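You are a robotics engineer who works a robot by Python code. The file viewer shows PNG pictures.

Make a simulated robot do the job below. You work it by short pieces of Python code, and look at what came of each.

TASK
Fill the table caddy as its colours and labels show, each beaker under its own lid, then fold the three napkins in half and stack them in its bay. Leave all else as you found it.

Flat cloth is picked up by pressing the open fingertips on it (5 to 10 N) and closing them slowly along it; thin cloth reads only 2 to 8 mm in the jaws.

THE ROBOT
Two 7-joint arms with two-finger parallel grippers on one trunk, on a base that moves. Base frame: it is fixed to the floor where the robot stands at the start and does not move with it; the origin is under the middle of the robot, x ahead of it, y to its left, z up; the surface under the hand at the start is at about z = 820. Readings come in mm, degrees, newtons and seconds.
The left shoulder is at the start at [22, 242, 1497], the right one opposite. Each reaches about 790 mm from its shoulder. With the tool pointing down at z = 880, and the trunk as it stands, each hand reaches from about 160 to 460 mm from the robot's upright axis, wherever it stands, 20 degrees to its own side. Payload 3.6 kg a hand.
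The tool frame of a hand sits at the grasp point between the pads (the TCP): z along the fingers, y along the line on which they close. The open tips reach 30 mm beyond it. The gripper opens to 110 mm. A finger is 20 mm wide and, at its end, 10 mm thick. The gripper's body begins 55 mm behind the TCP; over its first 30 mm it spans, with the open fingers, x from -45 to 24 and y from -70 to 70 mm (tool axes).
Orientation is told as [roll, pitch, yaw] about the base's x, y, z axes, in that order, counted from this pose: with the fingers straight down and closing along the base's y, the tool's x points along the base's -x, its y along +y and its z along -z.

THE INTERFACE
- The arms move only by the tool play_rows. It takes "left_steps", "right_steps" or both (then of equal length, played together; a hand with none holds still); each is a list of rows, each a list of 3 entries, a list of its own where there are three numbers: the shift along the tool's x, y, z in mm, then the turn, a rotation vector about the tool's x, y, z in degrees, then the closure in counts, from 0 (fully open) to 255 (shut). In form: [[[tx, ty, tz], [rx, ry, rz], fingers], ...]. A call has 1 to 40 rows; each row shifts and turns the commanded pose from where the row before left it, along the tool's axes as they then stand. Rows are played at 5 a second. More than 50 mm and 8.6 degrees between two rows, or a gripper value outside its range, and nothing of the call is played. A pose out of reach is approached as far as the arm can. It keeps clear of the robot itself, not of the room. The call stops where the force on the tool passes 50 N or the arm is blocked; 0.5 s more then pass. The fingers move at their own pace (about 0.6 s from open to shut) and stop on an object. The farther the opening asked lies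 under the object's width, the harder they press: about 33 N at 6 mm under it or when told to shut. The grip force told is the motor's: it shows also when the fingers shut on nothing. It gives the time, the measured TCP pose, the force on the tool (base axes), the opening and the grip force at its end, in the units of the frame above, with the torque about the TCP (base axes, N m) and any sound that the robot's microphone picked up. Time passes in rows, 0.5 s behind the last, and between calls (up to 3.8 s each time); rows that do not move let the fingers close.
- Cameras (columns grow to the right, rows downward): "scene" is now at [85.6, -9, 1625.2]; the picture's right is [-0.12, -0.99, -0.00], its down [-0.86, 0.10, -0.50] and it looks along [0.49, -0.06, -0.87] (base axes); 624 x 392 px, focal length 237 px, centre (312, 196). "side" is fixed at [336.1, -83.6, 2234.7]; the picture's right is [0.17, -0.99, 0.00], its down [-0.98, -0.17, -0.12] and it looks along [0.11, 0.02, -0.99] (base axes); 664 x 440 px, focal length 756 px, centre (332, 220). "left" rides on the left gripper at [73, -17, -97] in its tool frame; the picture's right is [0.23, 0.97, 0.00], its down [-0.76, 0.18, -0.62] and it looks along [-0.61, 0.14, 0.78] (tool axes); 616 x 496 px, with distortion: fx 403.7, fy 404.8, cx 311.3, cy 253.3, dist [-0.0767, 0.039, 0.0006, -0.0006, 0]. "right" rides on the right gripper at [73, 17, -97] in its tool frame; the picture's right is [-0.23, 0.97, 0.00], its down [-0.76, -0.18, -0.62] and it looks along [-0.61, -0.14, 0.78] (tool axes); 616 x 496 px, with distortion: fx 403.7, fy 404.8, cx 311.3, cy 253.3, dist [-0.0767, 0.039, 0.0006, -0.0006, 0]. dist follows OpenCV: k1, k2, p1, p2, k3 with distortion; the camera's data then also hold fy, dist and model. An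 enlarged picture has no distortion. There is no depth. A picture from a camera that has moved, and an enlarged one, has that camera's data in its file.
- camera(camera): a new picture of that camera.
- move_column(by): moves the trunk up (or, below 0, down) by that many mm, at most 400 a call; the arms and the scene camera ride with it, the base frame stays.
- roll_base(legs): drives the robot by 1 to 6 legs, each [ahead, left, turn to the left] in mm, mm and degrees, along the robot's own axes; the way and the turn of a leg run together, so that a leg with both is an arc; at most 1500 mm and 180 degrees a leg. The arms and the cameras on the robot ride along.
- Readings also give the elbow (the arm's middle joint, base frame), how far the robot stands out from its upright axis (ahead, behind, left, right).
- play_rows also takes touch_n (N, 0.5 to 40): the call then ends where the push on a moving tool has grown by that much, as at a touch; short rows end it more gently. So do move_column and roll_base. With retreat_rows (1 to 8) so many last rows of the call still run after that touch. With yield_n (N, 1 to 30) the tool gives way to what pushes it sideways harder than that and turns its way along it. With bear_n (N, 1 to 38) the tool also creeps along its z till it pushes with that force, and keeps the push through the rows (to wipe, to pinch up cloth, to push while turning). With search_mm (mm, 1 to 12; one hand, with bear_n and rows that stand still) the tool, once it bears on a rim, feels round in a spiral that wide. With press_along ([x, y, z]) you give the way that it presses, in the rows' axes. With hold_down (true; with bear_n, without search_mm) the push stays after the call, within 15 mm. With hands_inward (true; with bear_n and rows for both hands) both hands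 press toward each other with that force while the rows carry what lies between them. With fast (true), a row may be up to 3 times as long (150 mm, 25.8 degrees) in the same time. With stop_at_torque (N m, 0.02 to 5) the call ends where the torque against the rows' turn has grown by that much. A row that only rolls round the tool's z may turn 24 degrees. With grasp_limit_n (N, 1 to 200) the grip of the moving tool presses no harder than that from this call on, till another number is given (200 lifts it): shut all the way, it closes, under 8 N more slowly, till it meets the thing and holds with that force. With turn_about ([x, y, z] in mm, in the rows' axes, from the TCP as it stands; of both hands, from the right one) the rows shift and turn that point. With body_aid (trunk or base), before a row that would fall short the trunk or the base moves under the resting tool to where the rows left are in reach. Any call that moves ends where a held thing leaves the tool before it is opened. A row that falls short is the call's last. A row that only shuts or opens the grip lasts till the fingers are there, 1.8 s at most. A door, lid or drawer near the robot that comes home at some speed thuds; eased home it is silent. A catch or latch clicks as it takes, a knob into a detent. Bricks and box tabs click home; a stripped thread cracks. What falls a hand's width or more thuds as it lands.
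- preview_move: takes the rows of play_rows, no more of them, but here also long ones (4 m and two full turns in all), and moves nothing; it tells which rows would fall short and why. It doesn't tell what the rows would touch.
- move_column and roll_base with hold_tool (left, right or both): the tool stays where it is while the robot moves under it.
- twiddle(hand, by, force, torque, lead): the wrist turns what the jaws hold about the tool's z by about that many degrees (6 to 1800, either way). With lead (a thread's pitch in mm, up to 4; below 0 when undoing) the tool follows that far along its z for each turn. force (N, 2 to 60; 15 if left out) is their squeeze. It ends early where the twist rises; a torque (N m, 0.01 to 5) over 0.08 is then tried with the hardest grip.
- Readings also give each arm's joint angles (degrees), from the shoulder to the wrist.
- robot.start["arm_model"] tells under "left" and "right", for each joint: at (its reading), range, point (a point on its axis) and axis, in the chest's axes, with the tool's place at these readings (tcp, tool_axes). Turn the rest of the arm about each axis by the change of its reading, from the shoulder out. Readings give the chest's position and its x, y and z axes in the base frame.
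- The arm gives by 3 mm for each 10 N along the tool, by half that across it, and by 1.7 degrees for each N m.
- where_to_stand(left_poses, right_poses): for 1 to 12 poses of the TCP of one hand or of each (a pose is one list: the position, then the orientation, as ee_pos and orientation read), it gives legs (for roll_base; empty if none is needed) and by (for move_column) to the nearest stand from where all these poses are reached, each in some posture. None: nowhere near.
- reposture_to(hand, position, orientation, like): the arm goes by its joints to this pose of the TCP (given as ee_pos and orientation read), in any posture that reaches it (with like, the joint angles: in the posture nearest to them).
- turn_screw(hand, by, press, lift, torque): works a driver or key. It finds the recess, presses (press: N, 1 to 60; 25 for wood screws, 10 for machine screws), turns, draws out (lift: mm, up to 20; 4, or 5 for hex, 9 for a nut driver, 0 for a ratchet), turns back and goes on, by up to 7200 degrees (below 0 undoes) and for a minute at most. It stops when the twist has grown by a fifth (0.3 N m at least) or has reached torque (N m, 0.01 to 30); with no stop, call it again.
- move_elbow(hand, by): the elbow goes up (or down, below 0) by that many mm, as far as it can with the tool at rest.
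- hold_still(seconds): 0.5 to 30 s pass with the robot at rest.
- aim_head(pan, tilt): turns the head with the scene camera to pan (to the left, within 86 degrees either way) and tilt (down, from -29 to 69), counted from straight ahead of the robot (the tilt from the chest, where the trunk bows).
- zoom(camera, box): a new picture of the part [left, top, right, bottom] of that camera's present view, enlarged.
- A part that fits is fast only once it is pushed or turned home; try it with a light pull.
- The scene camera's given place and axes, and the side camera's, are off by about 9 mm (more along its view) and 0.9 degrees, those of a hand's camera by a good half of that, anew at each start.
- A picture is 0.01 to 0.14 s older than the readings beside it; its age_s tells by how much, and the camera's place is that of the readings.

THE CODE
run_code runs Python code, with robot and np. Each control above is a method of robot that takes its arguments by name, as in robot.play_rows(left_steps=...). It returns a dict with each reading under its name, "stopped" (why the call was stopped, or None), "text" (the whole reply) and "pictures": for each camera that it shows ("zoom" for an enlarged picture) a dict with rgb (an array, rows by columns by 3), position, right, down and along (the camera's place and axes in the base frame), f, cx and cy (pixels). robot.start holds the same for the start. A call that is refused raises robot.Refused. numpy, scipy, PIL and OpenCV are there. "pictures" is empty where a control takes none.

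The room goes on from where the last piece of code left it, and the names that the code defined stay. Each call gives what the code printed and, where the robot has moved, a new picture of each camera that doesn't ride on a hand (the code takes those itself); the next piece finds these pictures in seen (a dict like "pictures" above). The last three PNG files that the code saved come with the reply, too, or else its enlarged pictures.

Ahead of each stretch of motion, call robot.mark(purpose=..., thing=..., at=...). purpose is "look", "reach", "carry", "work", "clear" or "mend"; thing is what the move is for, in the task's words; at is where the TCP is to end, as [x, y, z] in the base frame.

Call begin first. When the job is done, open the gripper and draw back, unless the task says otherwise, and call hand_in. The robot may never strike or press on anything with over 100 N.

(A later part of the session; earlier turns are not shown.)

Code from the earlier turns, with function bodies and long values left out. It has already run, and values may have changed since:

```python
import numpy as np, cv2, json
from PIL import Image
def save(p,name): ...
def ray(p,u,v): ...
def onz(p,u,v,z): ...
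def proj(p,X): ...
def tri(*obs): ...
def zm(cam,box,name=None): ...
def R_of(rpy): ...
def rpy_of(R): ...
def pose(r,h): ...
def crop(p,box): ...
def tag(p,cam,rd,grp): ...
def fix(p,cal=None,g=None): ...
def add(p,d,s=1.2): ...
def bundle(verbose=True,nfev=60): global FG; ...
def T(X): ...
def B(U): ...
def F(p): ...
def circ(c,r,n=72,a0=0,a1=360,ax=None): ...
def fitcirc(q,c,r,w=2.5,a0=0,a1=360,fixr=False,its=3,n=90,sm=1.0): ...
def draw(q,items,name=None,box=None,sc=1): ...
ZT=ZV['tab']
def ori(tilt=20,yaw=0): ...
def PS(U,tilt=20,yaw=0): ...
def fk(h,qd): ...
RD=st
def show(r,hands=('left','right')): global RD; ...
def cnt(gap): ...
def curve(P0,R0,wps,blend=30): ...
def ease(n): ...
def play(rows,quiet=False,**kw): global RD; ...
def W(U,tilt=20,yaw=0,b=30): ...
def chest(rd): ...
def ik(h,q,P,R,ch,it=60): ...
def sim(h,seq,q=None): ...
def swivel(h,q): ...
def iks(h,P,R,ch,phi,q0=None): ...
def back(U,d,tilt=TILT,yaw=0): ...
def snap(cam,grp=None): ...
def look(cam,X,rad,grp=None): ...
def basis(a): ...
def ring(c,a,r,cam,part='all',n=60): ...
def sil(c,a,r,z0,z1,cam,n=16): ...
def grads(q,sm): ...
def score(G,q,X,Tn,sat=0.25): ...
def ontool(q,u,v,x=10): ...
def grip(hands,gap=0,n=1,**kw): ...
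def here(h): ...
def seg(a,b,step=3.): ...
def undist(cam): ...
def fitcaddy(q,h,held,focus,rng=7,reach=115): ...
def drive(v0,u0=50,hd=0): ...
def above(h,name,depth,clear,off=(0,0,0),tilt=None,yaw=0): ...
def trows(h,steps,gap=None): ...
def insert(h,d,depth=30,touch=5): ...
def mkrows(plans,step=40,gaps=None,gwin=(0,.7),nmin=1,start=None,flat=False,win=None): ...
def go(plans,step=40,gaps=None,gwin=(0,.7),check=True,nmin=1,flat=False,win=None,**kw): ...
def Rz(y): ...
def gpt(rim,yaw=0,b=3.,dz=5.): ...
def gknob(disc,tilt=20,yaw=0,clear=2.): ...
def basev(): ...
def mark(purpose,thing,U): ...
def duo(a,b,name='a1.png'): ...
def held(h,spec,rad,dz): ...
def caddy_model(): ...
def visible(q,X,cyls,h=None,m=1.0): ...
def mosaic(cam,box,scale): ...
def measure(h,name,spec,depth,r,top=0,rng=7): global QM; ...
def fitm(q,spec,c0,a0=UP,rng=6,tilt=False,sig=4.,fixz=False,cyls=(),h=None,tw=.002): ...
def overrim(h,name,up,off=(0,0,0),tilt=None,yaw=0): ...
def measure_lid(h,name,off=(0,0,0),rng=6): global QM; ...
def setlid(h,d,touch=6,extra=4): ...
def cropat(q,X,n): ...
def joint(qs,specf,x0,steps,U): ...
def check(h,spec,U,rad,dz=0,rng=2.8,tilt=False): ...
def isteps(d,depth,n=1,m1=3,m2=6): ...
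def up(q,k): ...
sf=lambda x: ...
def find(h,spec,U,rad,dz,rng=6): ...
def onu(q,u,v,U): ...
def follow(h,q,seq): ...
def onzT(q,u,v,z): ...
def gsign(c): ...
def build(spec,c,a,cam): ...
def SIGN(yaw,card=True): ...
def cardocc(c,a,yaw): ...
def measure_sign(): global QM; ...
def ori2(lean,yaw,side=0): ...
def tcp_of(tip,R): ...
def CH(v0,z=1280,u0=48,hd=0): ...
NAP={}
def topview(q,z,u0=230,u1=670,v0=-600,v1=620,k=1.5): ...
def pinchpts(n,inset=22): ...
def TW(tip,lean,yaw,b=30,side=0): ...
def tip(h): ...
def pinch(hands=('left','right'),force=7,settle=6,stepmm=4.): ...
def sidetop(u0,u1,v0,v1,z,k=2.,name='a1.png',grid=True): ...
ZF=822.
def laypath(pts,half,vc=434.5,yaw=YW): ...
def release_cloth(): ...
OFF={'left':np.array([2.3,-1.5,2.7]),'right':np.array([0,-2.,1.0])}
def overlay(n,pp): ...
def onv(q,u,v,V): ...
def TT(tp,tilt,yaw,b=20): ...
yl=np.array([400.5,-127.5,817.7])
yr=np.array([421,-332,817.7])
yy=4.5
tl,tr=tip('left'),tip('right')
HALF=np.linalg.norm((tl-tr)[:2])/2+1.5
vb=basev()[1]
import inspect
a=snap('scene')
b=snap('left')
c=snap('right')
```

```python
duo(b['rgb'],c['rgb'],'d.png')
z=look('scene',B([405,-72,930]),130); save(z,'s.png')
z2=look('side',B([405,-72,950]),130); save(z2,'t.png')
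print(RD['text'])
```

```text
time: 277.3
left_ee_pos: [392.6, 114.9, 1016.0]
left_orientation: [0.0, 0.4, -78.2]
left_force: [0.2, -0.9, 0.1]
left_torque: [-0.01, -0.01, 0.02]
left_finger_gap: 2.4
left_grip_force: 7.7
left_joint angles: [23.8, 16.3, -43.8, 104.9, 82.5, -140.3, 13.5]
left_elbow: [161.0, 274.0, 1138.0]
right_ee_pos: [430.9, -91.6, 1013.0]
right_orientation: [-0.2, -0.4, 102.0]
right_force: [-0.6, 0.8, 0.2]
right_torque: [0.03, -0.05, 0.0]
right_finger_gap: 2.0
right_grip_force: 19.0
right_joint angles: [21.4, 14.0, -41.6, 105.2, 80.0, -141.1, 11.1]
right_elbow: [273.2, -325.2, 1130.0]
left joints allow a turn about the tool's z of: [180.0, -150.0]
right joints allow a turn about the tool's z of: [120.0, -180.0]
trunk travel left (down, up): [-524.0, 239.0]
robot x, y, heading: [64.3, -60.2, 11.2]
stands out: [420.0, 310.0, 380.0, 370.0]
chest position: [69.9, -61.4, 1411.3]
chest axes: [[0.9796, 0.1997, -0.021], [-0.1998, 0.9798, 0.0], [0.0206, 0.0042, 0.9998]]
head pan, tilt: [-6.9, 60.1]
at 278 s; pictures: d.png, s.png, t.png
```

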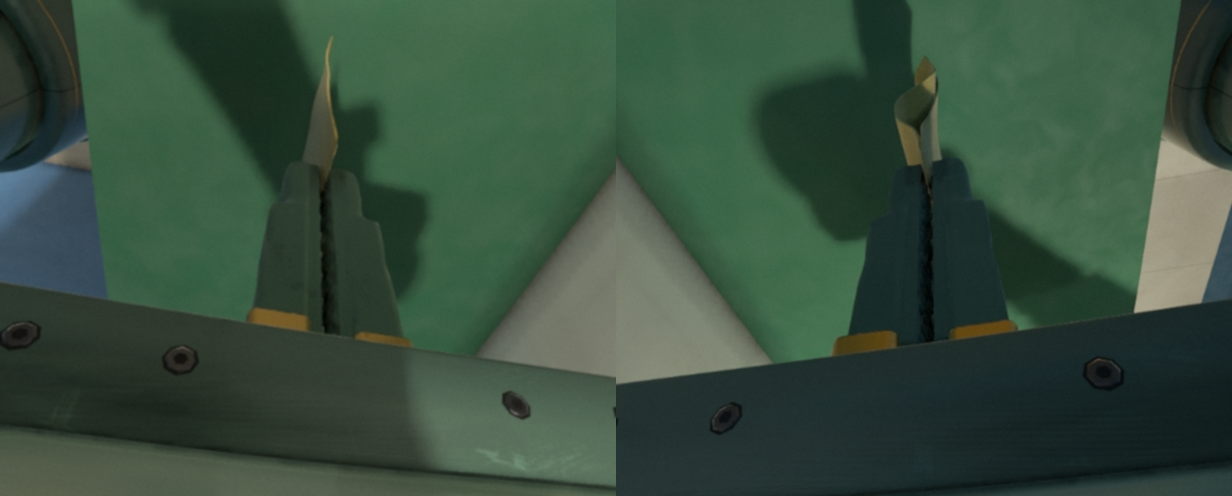

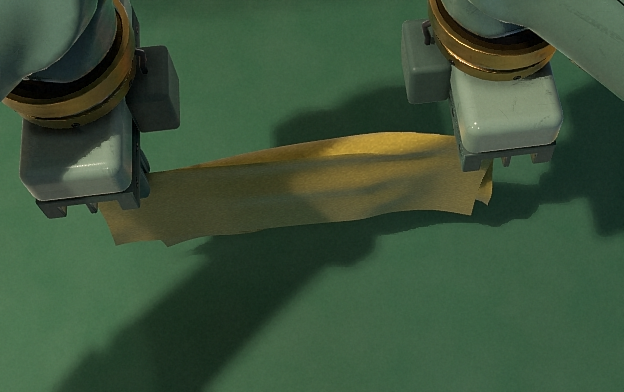

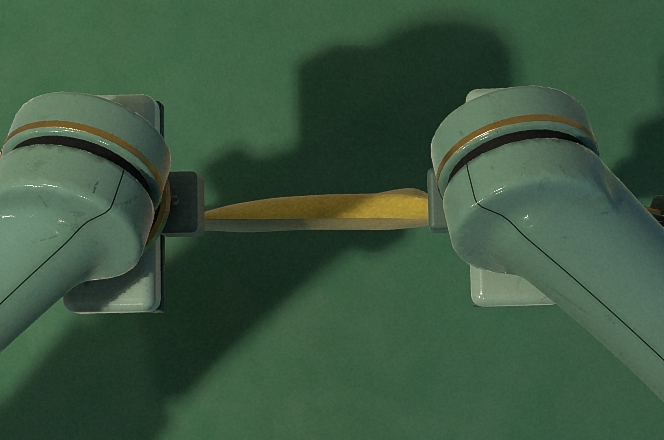

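```python
from PIL import ImageEnhance
def br(a,g=0.6): return (255*(a/255.)**g).astype(np.uint8)
z1=look('scene',B([405,20,890]),55); z2=look('scene',B([405,-170,890]),55)
duo(br(z1['rgb']),br(z2['rgb']),'s.png')
l=robot.zoom(camera='left',box=[220,20,420,200])['pictures']['zoom']; r=robot.zoom(camera='right',box=[200,30,400,210])['pictures']['zoom']
duo(br(l['rgb']),br(r['rgb']),'d.png')
z3=look('scene',B([405,-72,910]),95); Image.fromarray(br(z3['rgb'])).resize((1248,784),Image.LANCZOS).save('t.png')
```

```text
at 278 s; pictures: s.png, d.png, t.png
```

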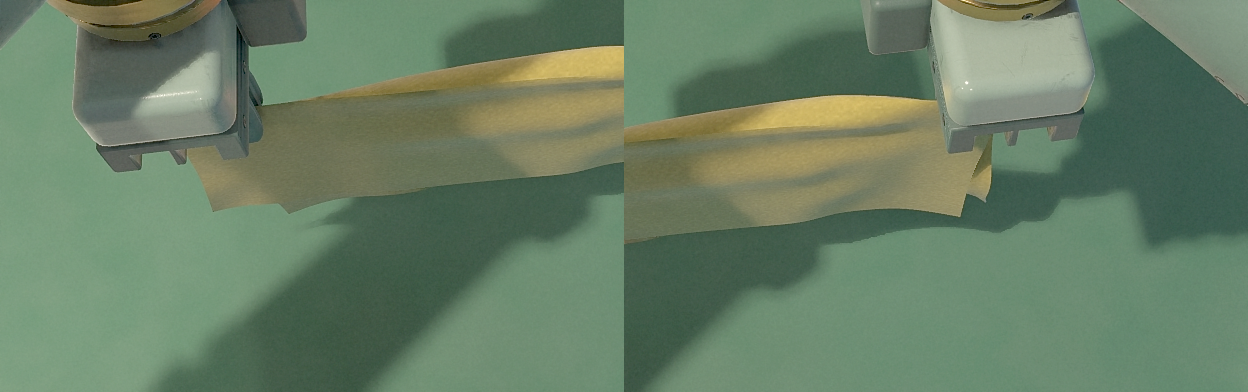

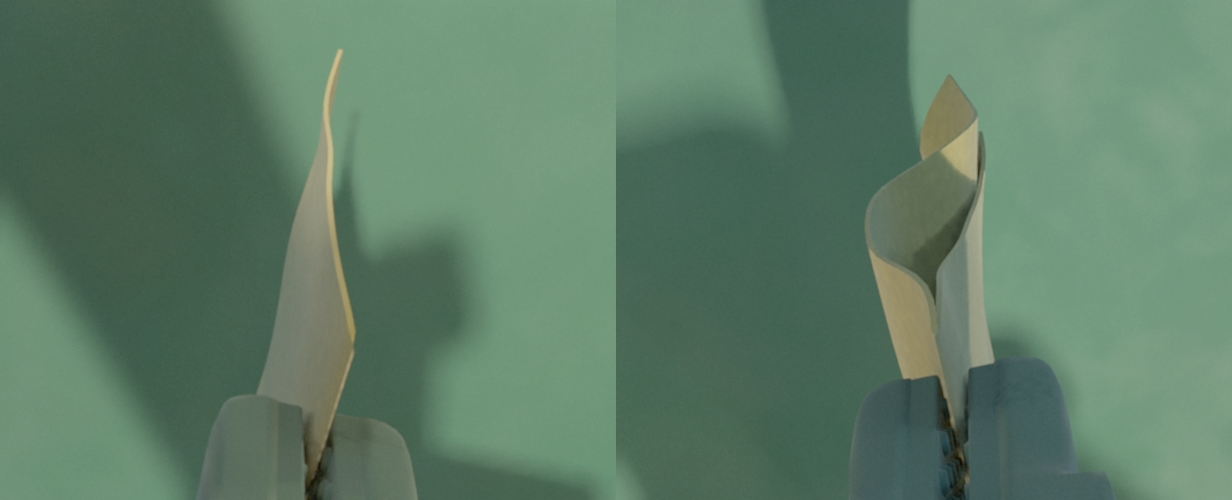

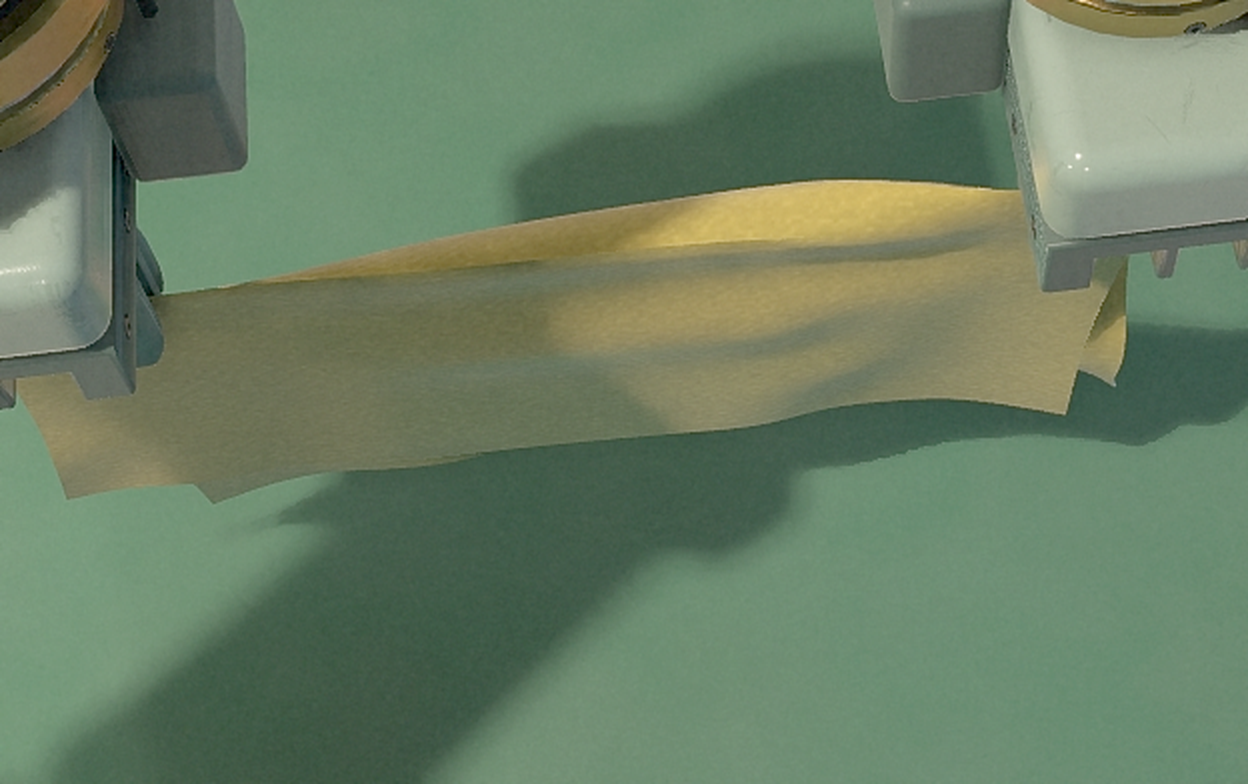

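```python
S=fix(z3); Lc=fix(tag(l,'left',RD,None)); Rc=fix(tag(r,'right',RD,None))
cs={'NL':(67/2,498/2),'FL':(213/2,502/2),'NR':(1067/2,414/2),'FR':(1115/2,386/2)}
hl={'top':(340,49),'kink':(354,345),'k2':(330,135)}
hr={'top':(949-616,75),'t2':(982-616,132),'fold':(935-616,335),'k':(976-616,118)}
def tri2(p,a,q,b):
    o1,d1=ray(p,*a); o2,d2=ray(q,*b)
    A=np.stack([d1,-d2],1); t=np.linalg.lstsq(A,o2-o1,rcond=None)[0]
    X1=o1+d1*t[0]; X2=o2+d2*t[1]; return T((X1+X2)/2).round(1),round(float(np.linalg.norm(X1-X2)),1)
for n in('NL','FL'):
    for k,v in hl.items(): print(n,k,tri2(S,cs[n],Lc,v))
for n in('NR','FR'):
    for k,v in hr.items(): print(n,k,tri2(S,cs[n],Rc,v))
print(T(S['position']))
```

```text
NL top (array([408.1,  68.3, 881.7]), 2.0)
NL kink (array([398.2,  47.2, 951.1]), 37.3)
NL k2 (array([403.9,  60.7, 903.2]), 12.0)
FL top (array([421.1,  51.1, 813.3]), 17.9)
FL kink (array([410.1,  25.2, 898.3]), 30.5)
FL k2 (array([416.4,  41.9, 838.6]), 4.1)
NR top (array([ 406.2, -188.5,  848.3]), 6.9)
NR t2 (array([ 398.9, -183.5,  872.1]), 2.4)
NR fold (array([ 397.9, -171.1,  916.3]), 30.3)
NR k (array([ 400.3, -184.6,  867.1]), 3.7)
FR top (array([ 402.9, -196.3,  877.1]), 2.5)
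FR t2 (array([ 396.4, -191.7,  897.7]), 1.4)
FR fold (array([ 395.3, -180.3,  937.2]), 30.4)
FR k (array([ 397.6, -192.7,  893.3]), 0.3)
[ 147.1  -85.8 1530.7]
at 278 s; pictures: none, as the robot has not moved
```

```python
for zz in (995,990,985,980,975,970):
    print('foldtip L',zz,T(onz(Lc,354,345,zz)).round(1),' R',T(onz(Rc,935-616,335,zz)).round(1))
NL=np.array([408.1,68.3,881.7])
ft=T(onz(Lc,354,345,988)); print('near len',np.linalg.norm(ft-NL))
for U in (406,408,410,412,414,416,418):
    X=onu(S,*cs['FL'],U); print(U,X.round(1),np.linalg.norm(X-ft).round(1),proj(Lc,B(X)).round())
```

```text
foldtip L 995 [408.8  56.1 995. ]  R [ 402.  -198.3  995. ]
foldtip L 990 [409.6  54.1 990. ]  R [ 402.6 -196.   990. ]
foldtip L 985 [410.4  52.1 985. ]  R [ 403.2 -193.8  985. ]
foldtip L 980 [411.2  50.2 980. ]  R [ 403.8 -191.6  980. ]
foldtip L 975 [412.   48.2 975. ]  R [ 404.4 -189.4  975. ]
foldtip L 970 [412.8  46.2 970. ]  R [ 405.1 -187.2  970. ]
near len 107.36639256485405
406 [406.   35.  869.8] 119.7 [286. 201.]
408 [408.   36.  864.7] 124.5 [296. 192.]
410 [410.   36.9 859.6] 129.4 [305. 183.]
412 [412.   37.8 854.5] 134.4 [315. 174.]
414 [414.   38.8 849.4] 139.4 [323. 166.]
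416 [416.   39.7 844.3] 144.5 [332. 158.]
418 [418.   40.6 839.2] 149.6 [341. 150.]
at 278 s; pictures: none, as the robot has not moved
```

```python
l2=fix(tag(robot.zoom(camera='left',box=[272,120,376,204])['pictures']['zoom'],'left',RD,None)); r2=fix(tag(robot.zoom(camera='right',box=[255,125,359,209])['pictures']['zoom'],'right',RD,None))
import cv2
ims=[]
for h,p,sg in(('left',l2,1),('right',r2,-1)):
    im=br(p['rgb'],.5).copy(); t=tip(h)
    for dz in (0,5,10,15,20,25,30):
        q=proj(p,B(t+[6*1,sg*10,dz])); cv2.circle(im,(int(q[0]),int(q[1])),2,(255,0,0),-1); cv2.putText(im,str(dz),(int(q[0])+5,int(q[1])+4),0,.4,(255,255,255),1)
    ims.append(im)
duo(*ims,'d.png')
print(NAP)
```

```text
{'white': array([[515.7, 246.2, 817.7],
       [519.9,  -3.9, 817.7],
       [266.5,  -6. , 817.7],
       [261.9, 244.5, 817.7]]), 'pink': array([[ 524. ,  -39. ,  817.7],
       [ 510.9, -289.5,  817.7],
       [ 257.8, -273.7,  817.7],
       [ 271. ,  -23.5,  817.7]]), 'yellow': array([[ 518. , -308.8,  817.7],
       [ 517.7, -559.4,  817.7],
       [ 264. , -557.1,  817.7],
       [ 264.3, -306.3,  817.7]])}
at 278 s; pictures: d.png
```

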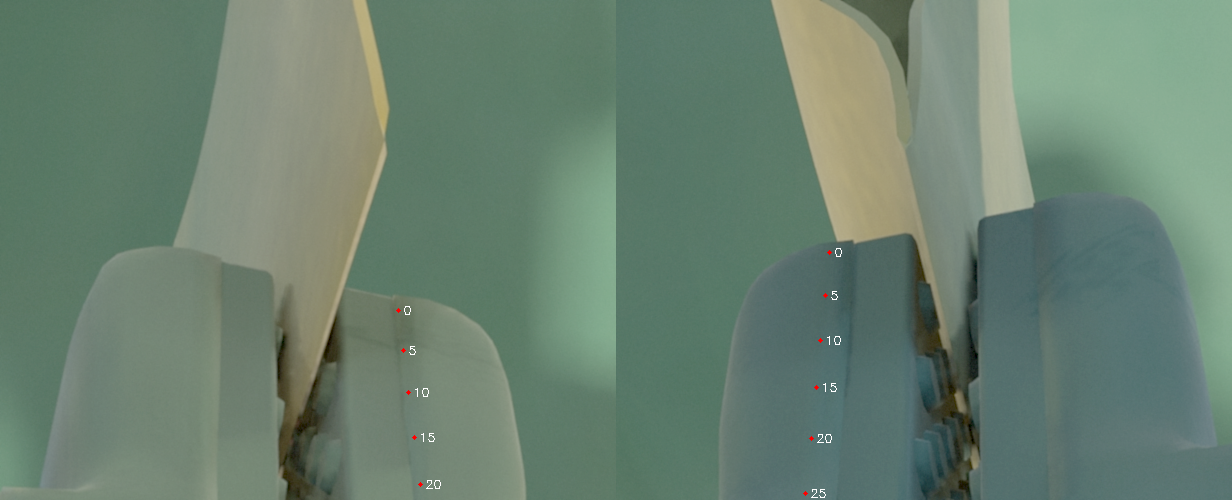

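```python
mark('carry','yellow napkin',[316,434.5,ZF+18+25])
mid=(tip('left')+tip('right'))/2
drive(basev()[1]+434.5-mid[1])
print(tip('left'),tip('right'),basev())
z=look('scene',B([400,436,890]),130); Image.fromarray(br(z['rgb'],.8)).resize((1248,784),Image.LANCZOS).save('t.png')
l=robot.zoom(camera='left',box=[160,10,470,260])['pictures']['zoom']; r=robot.zoom(camera='right',box=[150,10,460,260])['pictures']['zoom']
duo(br(l['rgb']),br(r['rgb']),'d.png')
```

```text
t 281.2 stopped: None | base [ 46.7 427.1] -0.3 | chest [  51.5  426.6 1411.2] [0.0204, 0.0036, 0.9998] | out [410.0, 310.0, 380.0, 370.0]
  left tcp [ 403.7  533.  1016.1] rpy [  0.    0.4 -90. ] F [ 0.  -0.8  0.2] gap 2.4 grip 8.2 elbow [ 210.   736.6 1137. ] q [  24   16  -44  105   82 -140   13]
  right tcp [ 399.1  322.9 1013.1] rpy [-0.2 -0.4 90.2] F [-0.5  0.5  0.1] gap 2.0 grip 19.1 elbow [ 196.4  127.7 1130.1] q [  21   14  -42  105   80 -141   11]
[403.7 533.2 986.1] [399.2 323.1 983.1] [ 46.7 427.1   0. ]
at 282 s; pictures: scene, side, t.png, d.png
```

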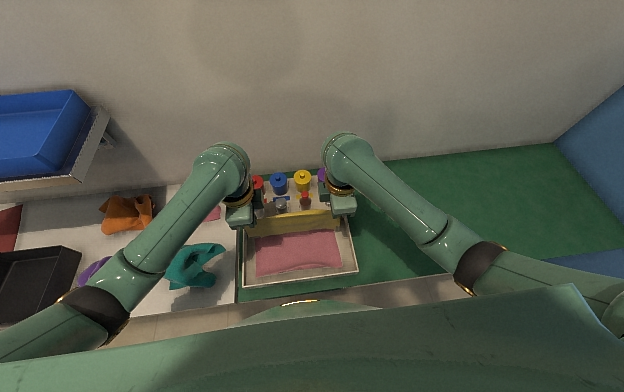

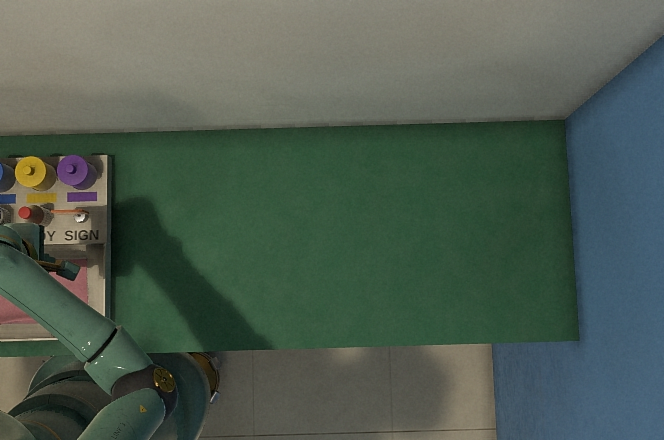

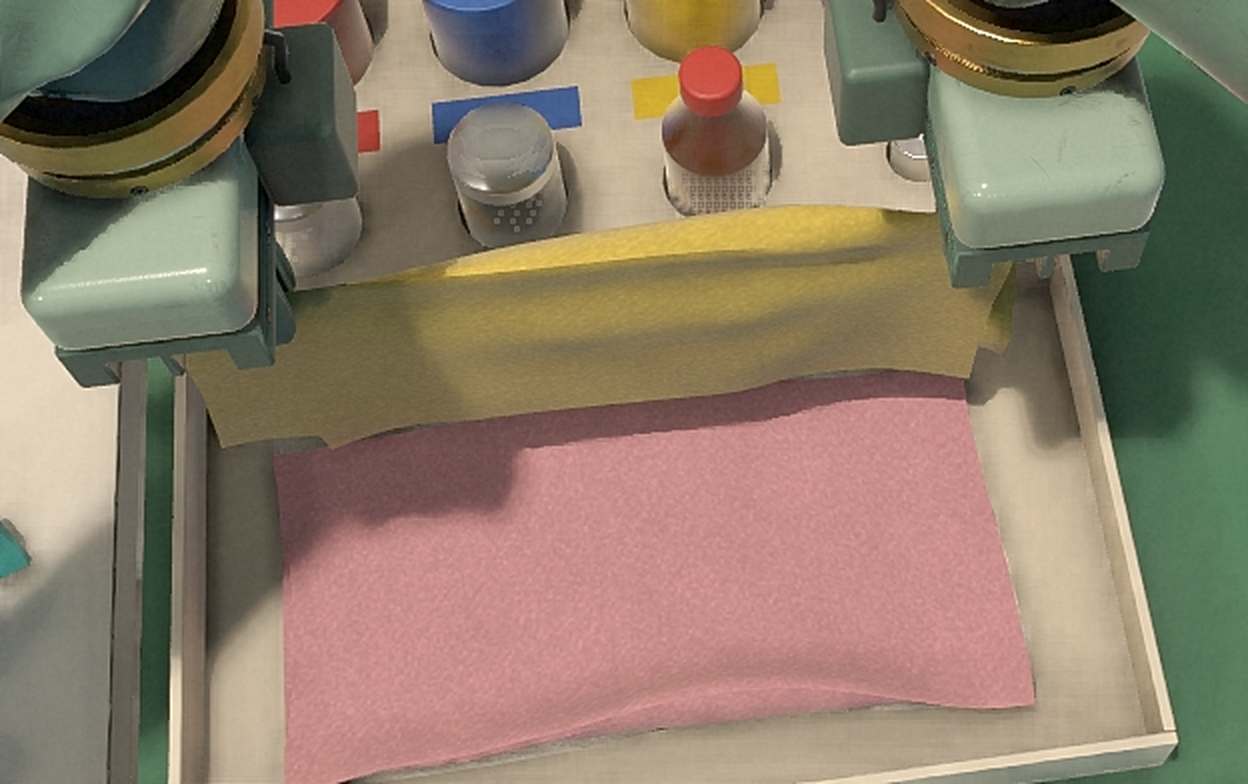

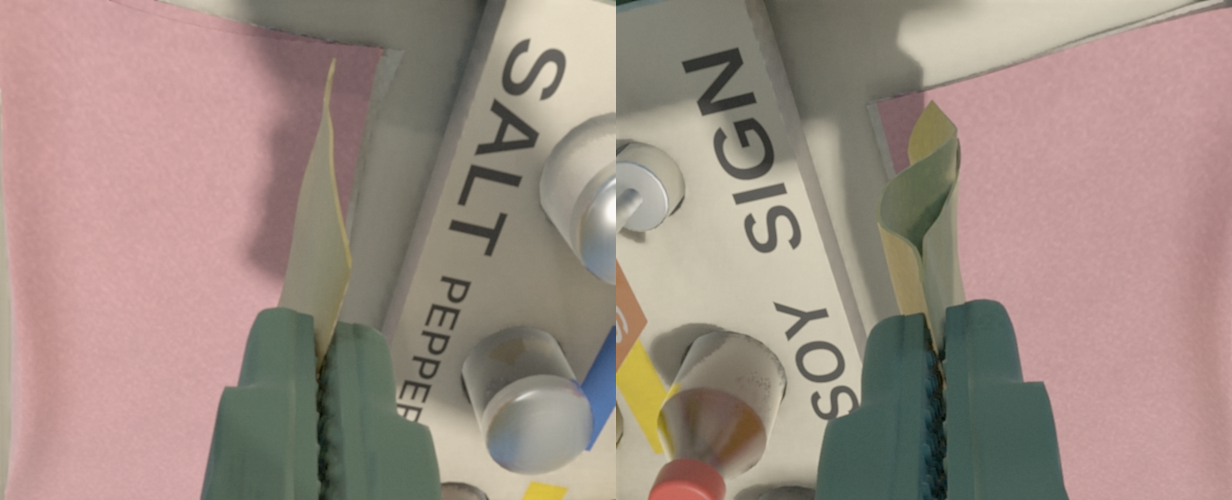

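```python
mark('carry','yellow napkin',[316+17,434.5,ZF+18+25])
go(laypath([(431,137,0,10),(431,121,0,8),(407,103,6,10),(379,77,15,10),(345,45,26,15),(316,18,35,0)],HALF,vc=434),step=13)
print(tip('left'),tip('right'))
z=look('scene',B([370,436,840]),120); Image.fromarray(br(z['rgb'],.8)).resize((1248,784),Image.LANCZOS).save('t.png')
duo(br(snap('left')['rgb']),br(snap('right')['rgb']),'d.png')
```

```text
t 287.5 stopped: None | base [ 46.8 426.9] -0.3 | chest [  51.7  427.  1411.2] [0.0204, 0.0042, 0.9998] | out [280.0, 310.0, 430.0, 420.0]
  left tcp [300.9 539.  865.7] rpy [ 35.1   0.  -89.9] F [ 0.1 -0.1  0. ] gap 2.2 grip 7.7 elbow [  77.3  785.8 1120.9] q [  0  27 -66 101  -5 -76  10]
  right tcp [298.1 330.1 863.7] rpy [-35.   -0.1  90.1] F [-0.5 -0.3  0.7] gap 2.0 grip 19.1 elbow [  77.3   81.1 1115.9] q [  0  24 -67  99  -5 -77  10]
   > left joints allow a turn about the tool's z of: [250.0, -140.0]
   > right joints allow a turn about the tool's z of: [140.0, -250.0]
[318.1 539.  841.2] [315.3 330.2 839.1]
at 288 s; pictures: scene, side, t.png, d.png
```

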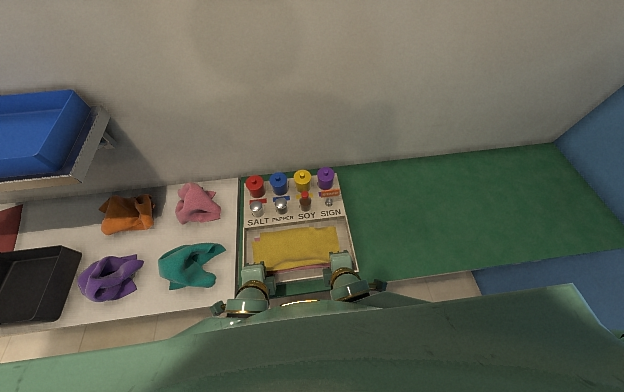

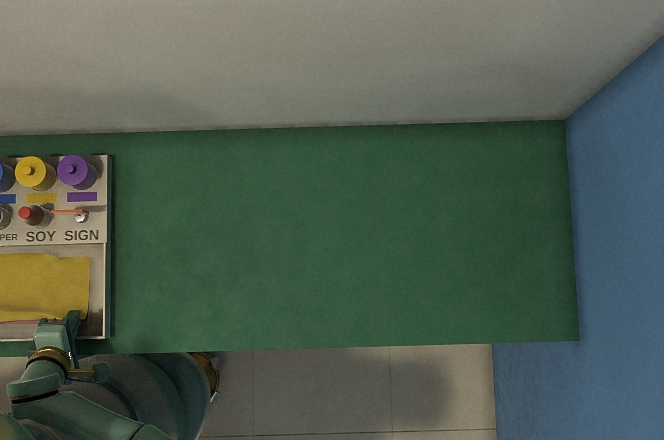

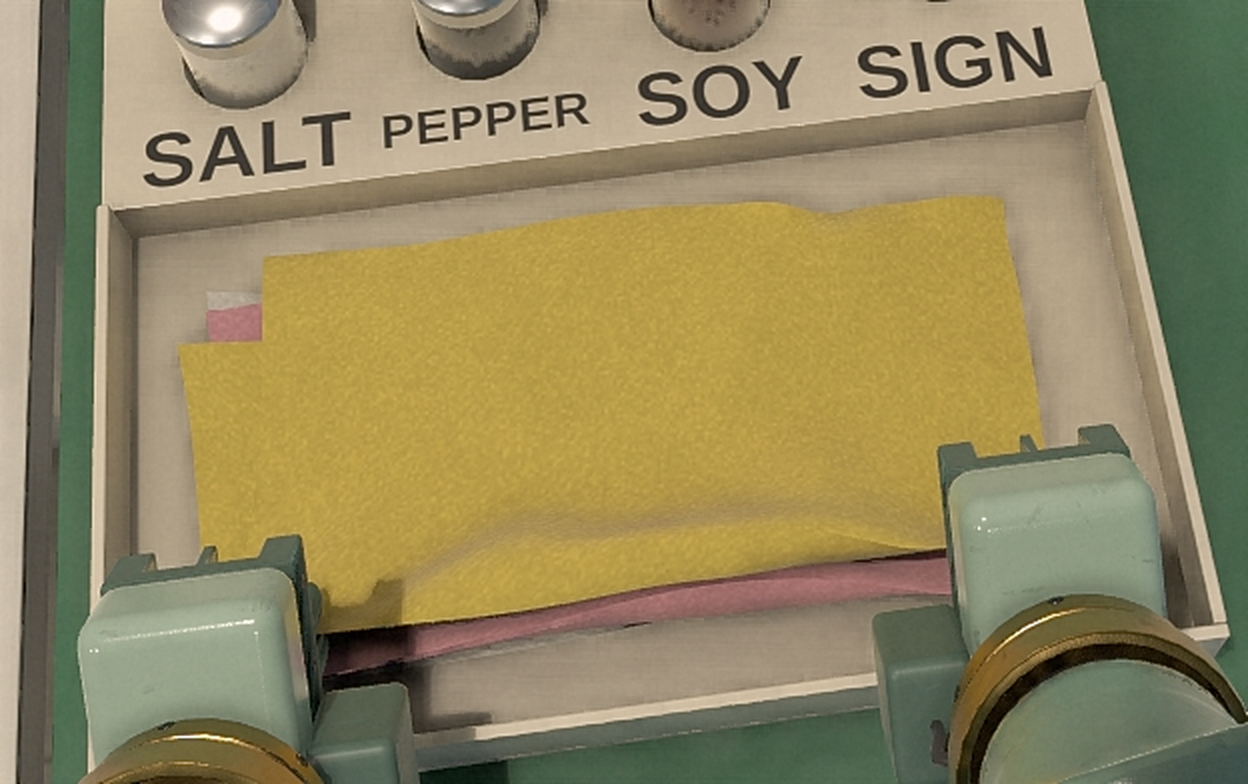

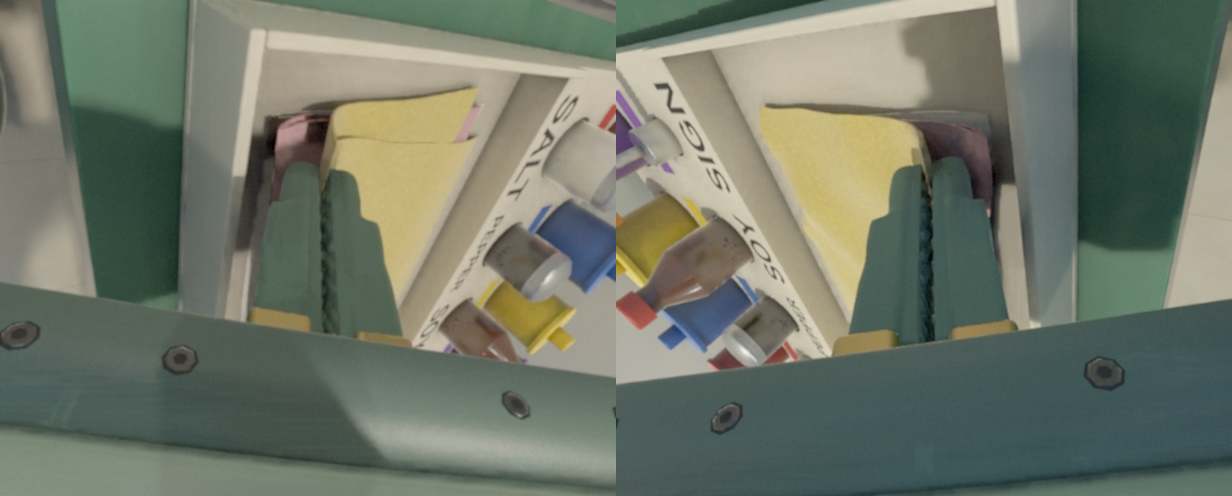

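```python
Sz=fix(z)
for n,(a,b_) in {'top L':(265,257),'bot L':(178,345),'top R':(1002,197),'white L':(207,292),'pink L':(208,311),'top mid':(620,212),'dip':(825,213),'top side L':(262,340),'bot side L':(200,535),'top side R':(1040,440),'bayFL':(135,238),'bayFR':(1085,120),'fold L':(330,630),'fold M':(640,590),'fold R':(940,548)}.items():
    print(n,T(onz(Sz,a/2,b_/2,ZF+(0 if 'bay' in n else 6 if 'fold' not in n else 18))).round(1))
l=robot.zoom(camera='left',box=[260,50,500,244])['pictures']['zoom']; r=robot.zoom(camera='right',box=[130,60,370,254])['pictures']['zoom']
duo(br(l['rgb'],.8),br(r['rgb'],.8),'d.png')
zz=look('side',B([370,380,830]),75); Image.fromarray(br(zz['rgb'],.8)).resize((1328,880),Image.LANCZOS).save('s.png')
```

```text
top L [433.5 546.4 828. ]
bot L [407.6 574.2 828. ]
top R [422.4 308.1 828. ]
white L [424. 565. 828.]
pink L [417.6 564.7 828. ]
top mid [433.7 431.7 828. ]
dip [424.6 365.9 828. ]
top side L [405.7 547.9 828. ]
bot side L [346.6 567.8 828. ]
top side R [341.8 310.9 828. ]
bayFL [448.2 589.4 822. ]
bayFR [448.3 274.9 822. ]
fold L [310.3 527.9 840. ]
fold M [309.9 437.2 840. ]
fold R [310.4 348.1 840. ]
at 288 s; pictures: d.png, s.png
```

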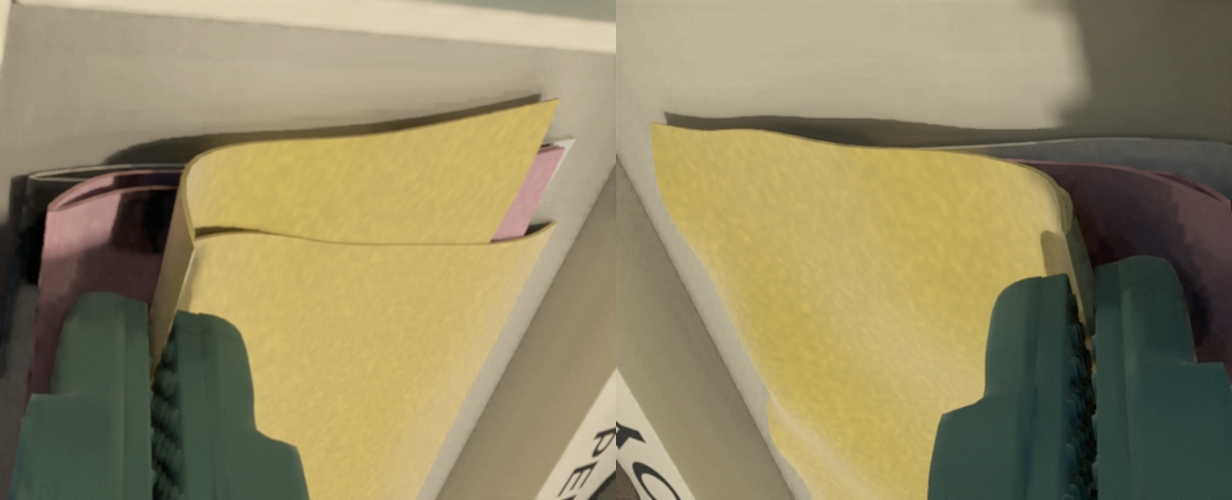

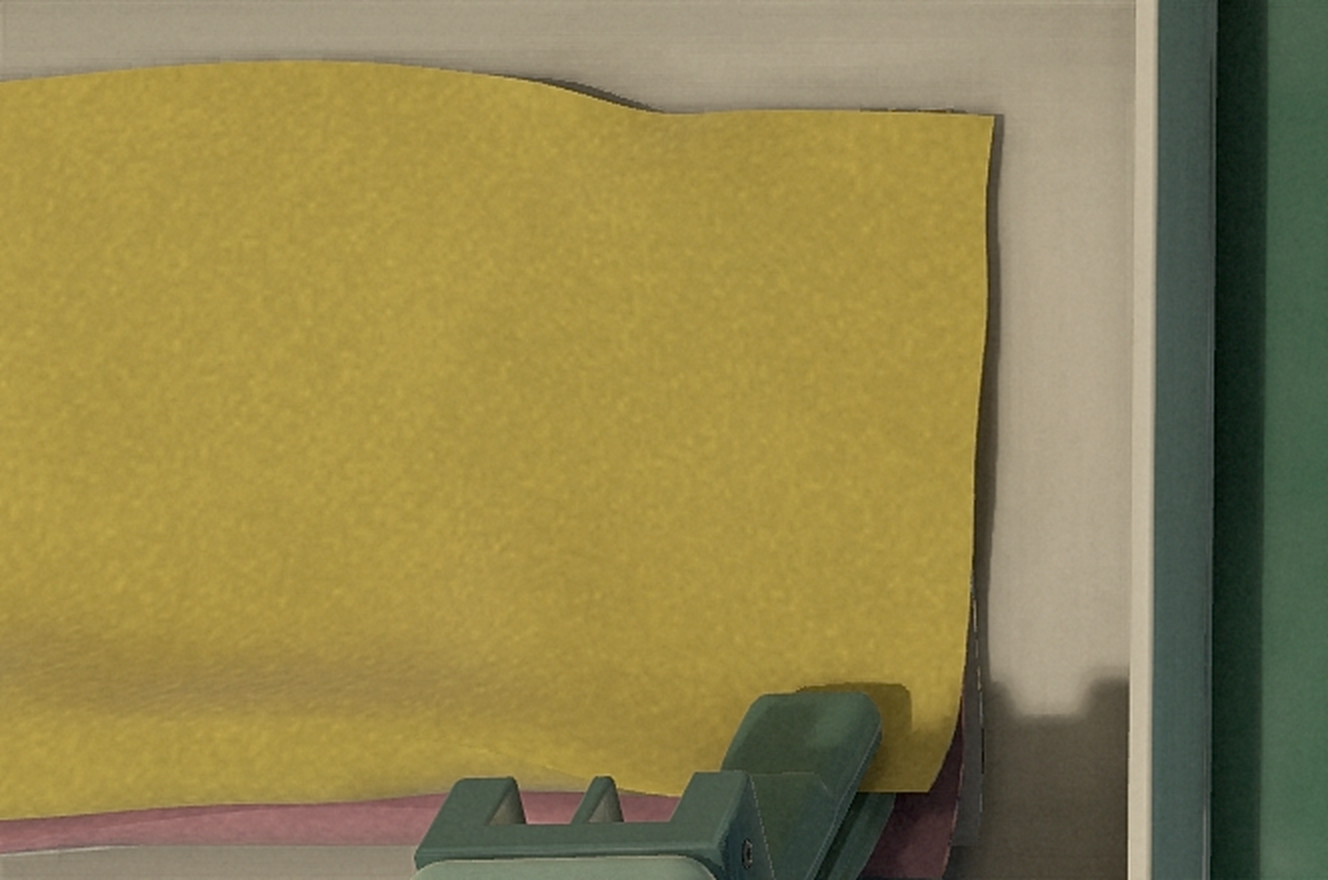

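```python
mark('work','yellow napkin',[306-15,446,ZF+14+26])
pl={'left':[TW([313,547,ZF+18],33,-90,4),TW([306,550,ZF+15],30,-90,0)],
    'right':[TW([312,338.2,ZF+16],33,90,4),TW([307,341.2,ZF+13],30,90,0)]}
go(pl,step=5,touch_n=6)
print(tip('left'),tip('right'))
z=look('scene',B([370,436,840]),120); Image.fromarray(br(z['rgb'],.8)).resize((1248,784),Image.LANCZOS).save('t.png')
l=robot.zoom(camera='left',box=[230,40,520,274])['pictures']['zoom']; r=robot.zoom(camera='right',box=[110,40,400,274])['pictures']['zoom']
duo(br(l['rgb'],.8),br(r['rgb'],.8),'d.png')
```

```text
t 289.5 stopped: None | base [ 46.8 426.9] -0.3 | chest [  52.1  426.9 1411.2] [0.0207, 0.0041, 0.9998] | out [280.0, 310.0, 440.0, 400.0]
  left tcp [293.4 549.5 863.4] rpy [ 30.1   0.1 -89.9] F [ 4.1 -0.5  3.8] gap 2.2 grip 8.2 elbow [  77.   794.2 1124.1] q [ -1  28 -64 103   3 -78   7]
  right tcp [292.4 341.  860.7] rpy [-30.3   0.3  90.1] F [-0.7 -0.2  0.7] gap 2.0 grip 18.7 elbow [  78.6   92.  1111.9] q [  0  22 -66  99   1 -80   7]
   > left joints allow a turn about the tool's z of: [250.0, -140.0]
   > right joints allow a turn about the tool's z of: [130.0, -250.0]
[308.4 549.6 837.4] [307.6 340.9 834.8]
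at 289 s; pictures: scene, side, t.png, d.png
```

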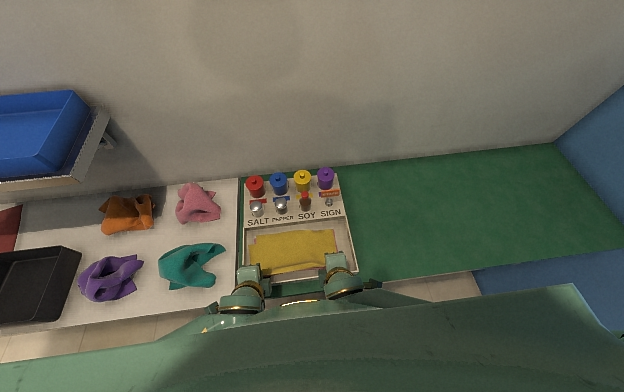

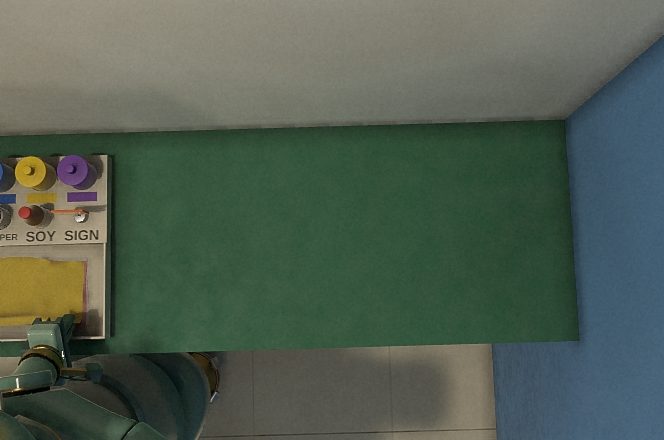

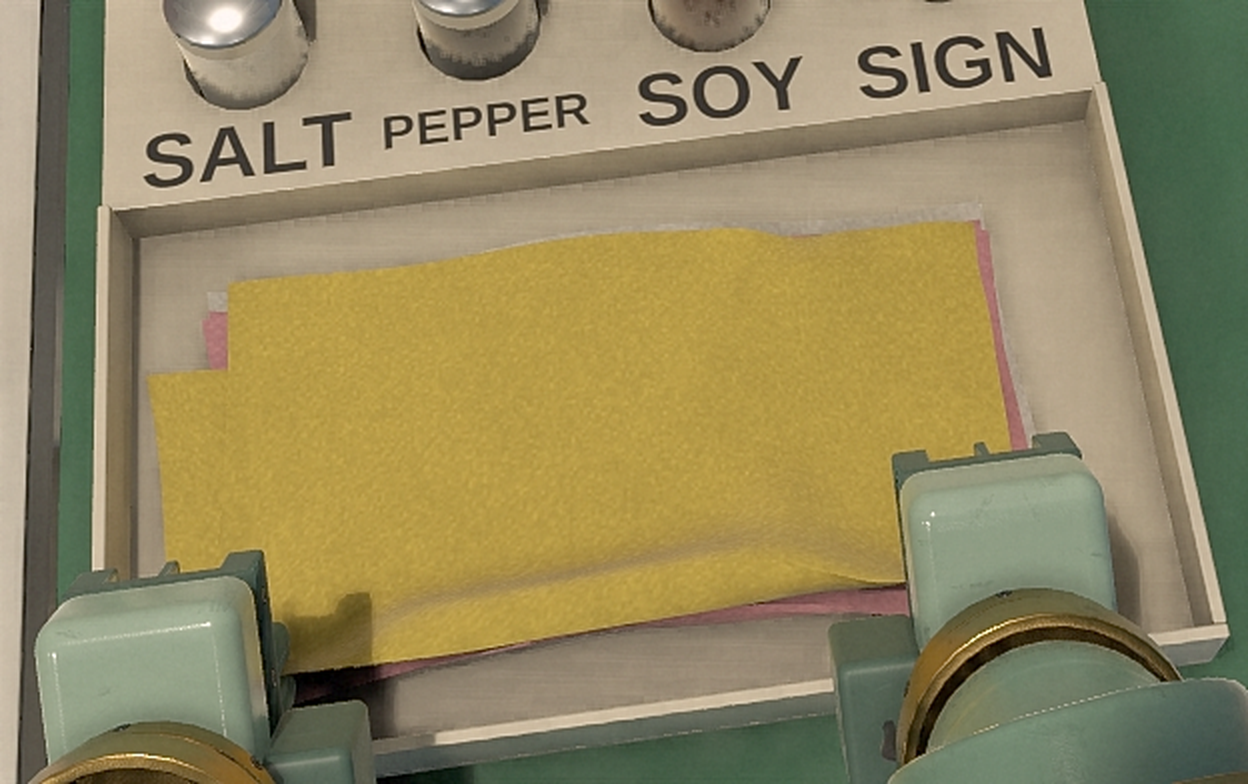

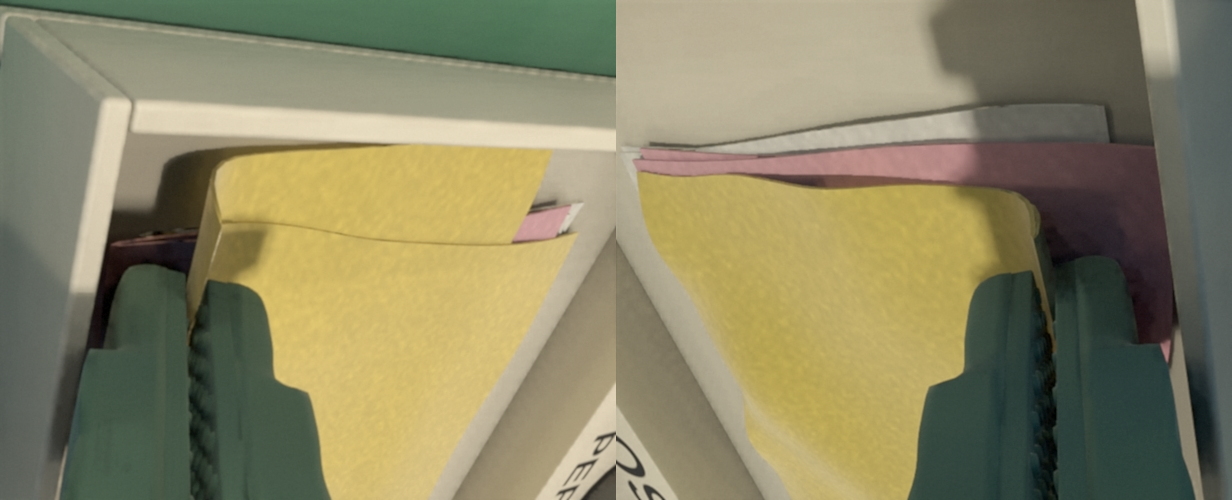

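```python
mark('mend','yellow napkin',[317-15,544,ZF+15+26])
pl={'left':[TW([317,544,ZF+15],30,-90,0)],'right':[TW([315,335.2,ZF+14],30,90,0)]}
rows,_=mkrows(pl,4)
rows['left_steps']+=[[[0,0,0],[0,0,0],cnt(13)]]*3; rows['right_steps']+=[[[0,0,0],[0,0,0],255]]*3
play(rows)
print(tip('left'),tip('right'))
def baypics():
    global z
    z=look('scene',B([370,436,840]),120); Image.fromarray(br(z['rgb'],.8)).resize((1248,784),Image.LANCZOS).save('t.png')
    l=robot.zoom(camera='left',box=[230,40,520,274])['pictures']['zoom']; r=robot.zoom(camera='right',box=[110,40,400,274])['pictures']['zoom']
    duo(br(l['rgb'],.8),br(r['rgb'],.8),'d.png')
baypics()
```

```text
t 291.1 stopped: None | base [ 46.8 426.9] -0.3 | chest [  51.8  427.  1411.2] [0.0205, 0.0042, 0.9998] | out [280.0, 310.0, 430.0, 410.0]
  left tcp [300.2 544.5 862.5] rpy [ 30.   -0.2 -90.1] F [1.1 0.2 1.1] gap 12.9 grip 0.1 elbow [  82.3  789.9 1121.9] q [  0  28 -64 102   4 -77   6]
  right tcp [299.5 335.1 861.9] rpy [-29.8  -0.2  90.1] F [-0.8 -0.4  0.6] gap 2.0 grip 19.0 elbow [  82.7   87.1 1113.9] q [  1  23 -65  99   3 -79   6]
   > left joints allow a turn about the tool's z of: [250.0, -140.0]
   > right joints allow a turn about the tool's z of: [130.0, -250.0]
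[315.2 544.4 836.5] [314.4 335.3 835.9]
at 291 s; pictures: scene, side, t.png, d.png
```

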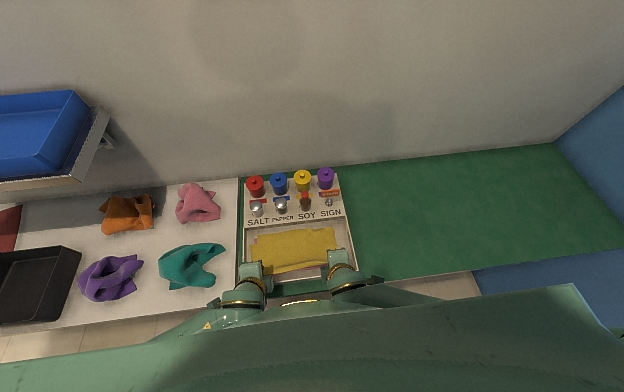

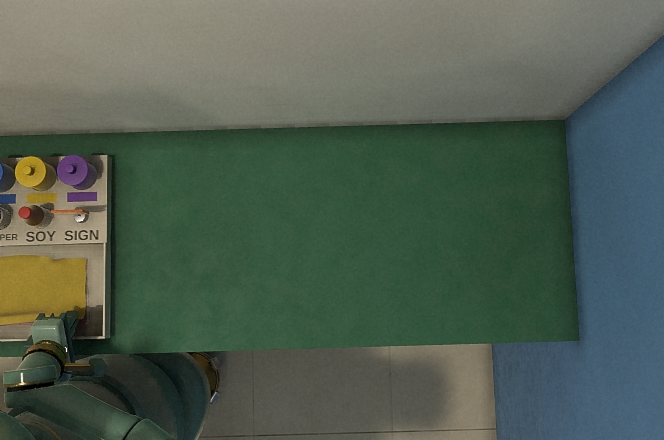

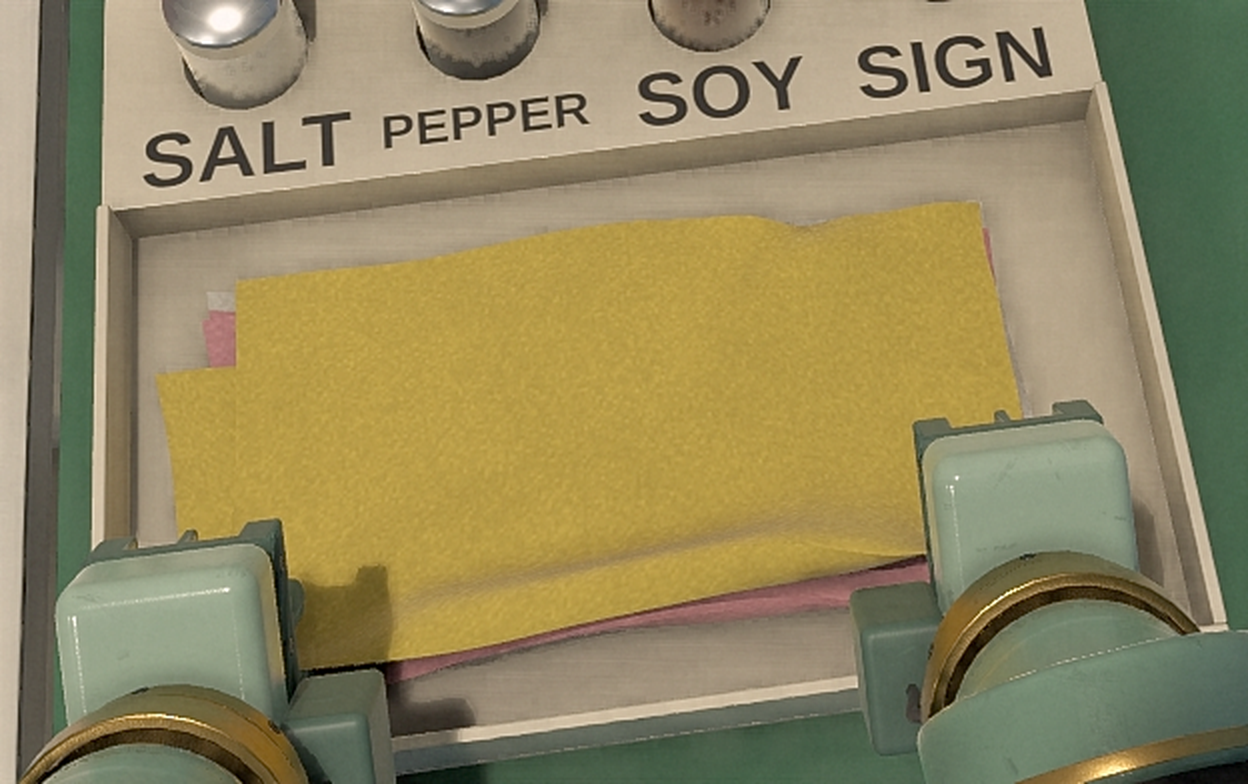

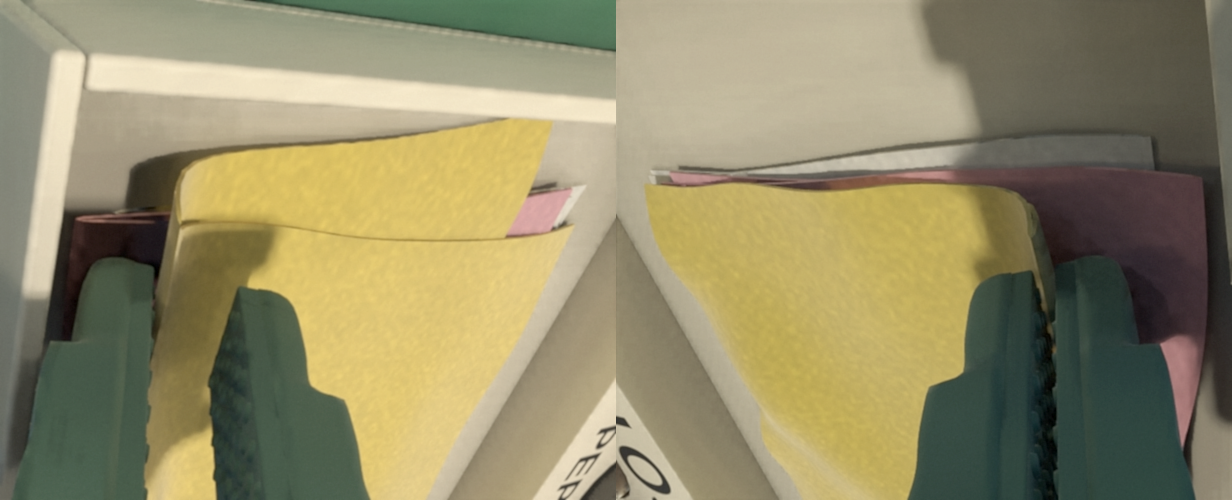

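```python
a1=look('side',B([420,380,828]),45); a2=look('scene',B([420,380,828]),45)
def eq(a):
    a=a.astype(float); lo,hi=np.percentile(a,1),np.percentile(a,99.8); return np.clip((a-lo)/(hi-lo)*255,0,255).astype(np.uint8)
Image.fromarray(np.hstack([cv2.resize(eq(a1['rgb']),(664,440)),cv2.resize(eq(a2['rgb']),(700,440))])).save('s.png')
a3=look('right',B([415,380,828]),40); a4=look('left',B([410,555,828]),35)
duo(eq(a4['rgb']),eq(a3['rgb']),'d.png')
```

```text
at 291 s; pictures: s.png, d.png
```

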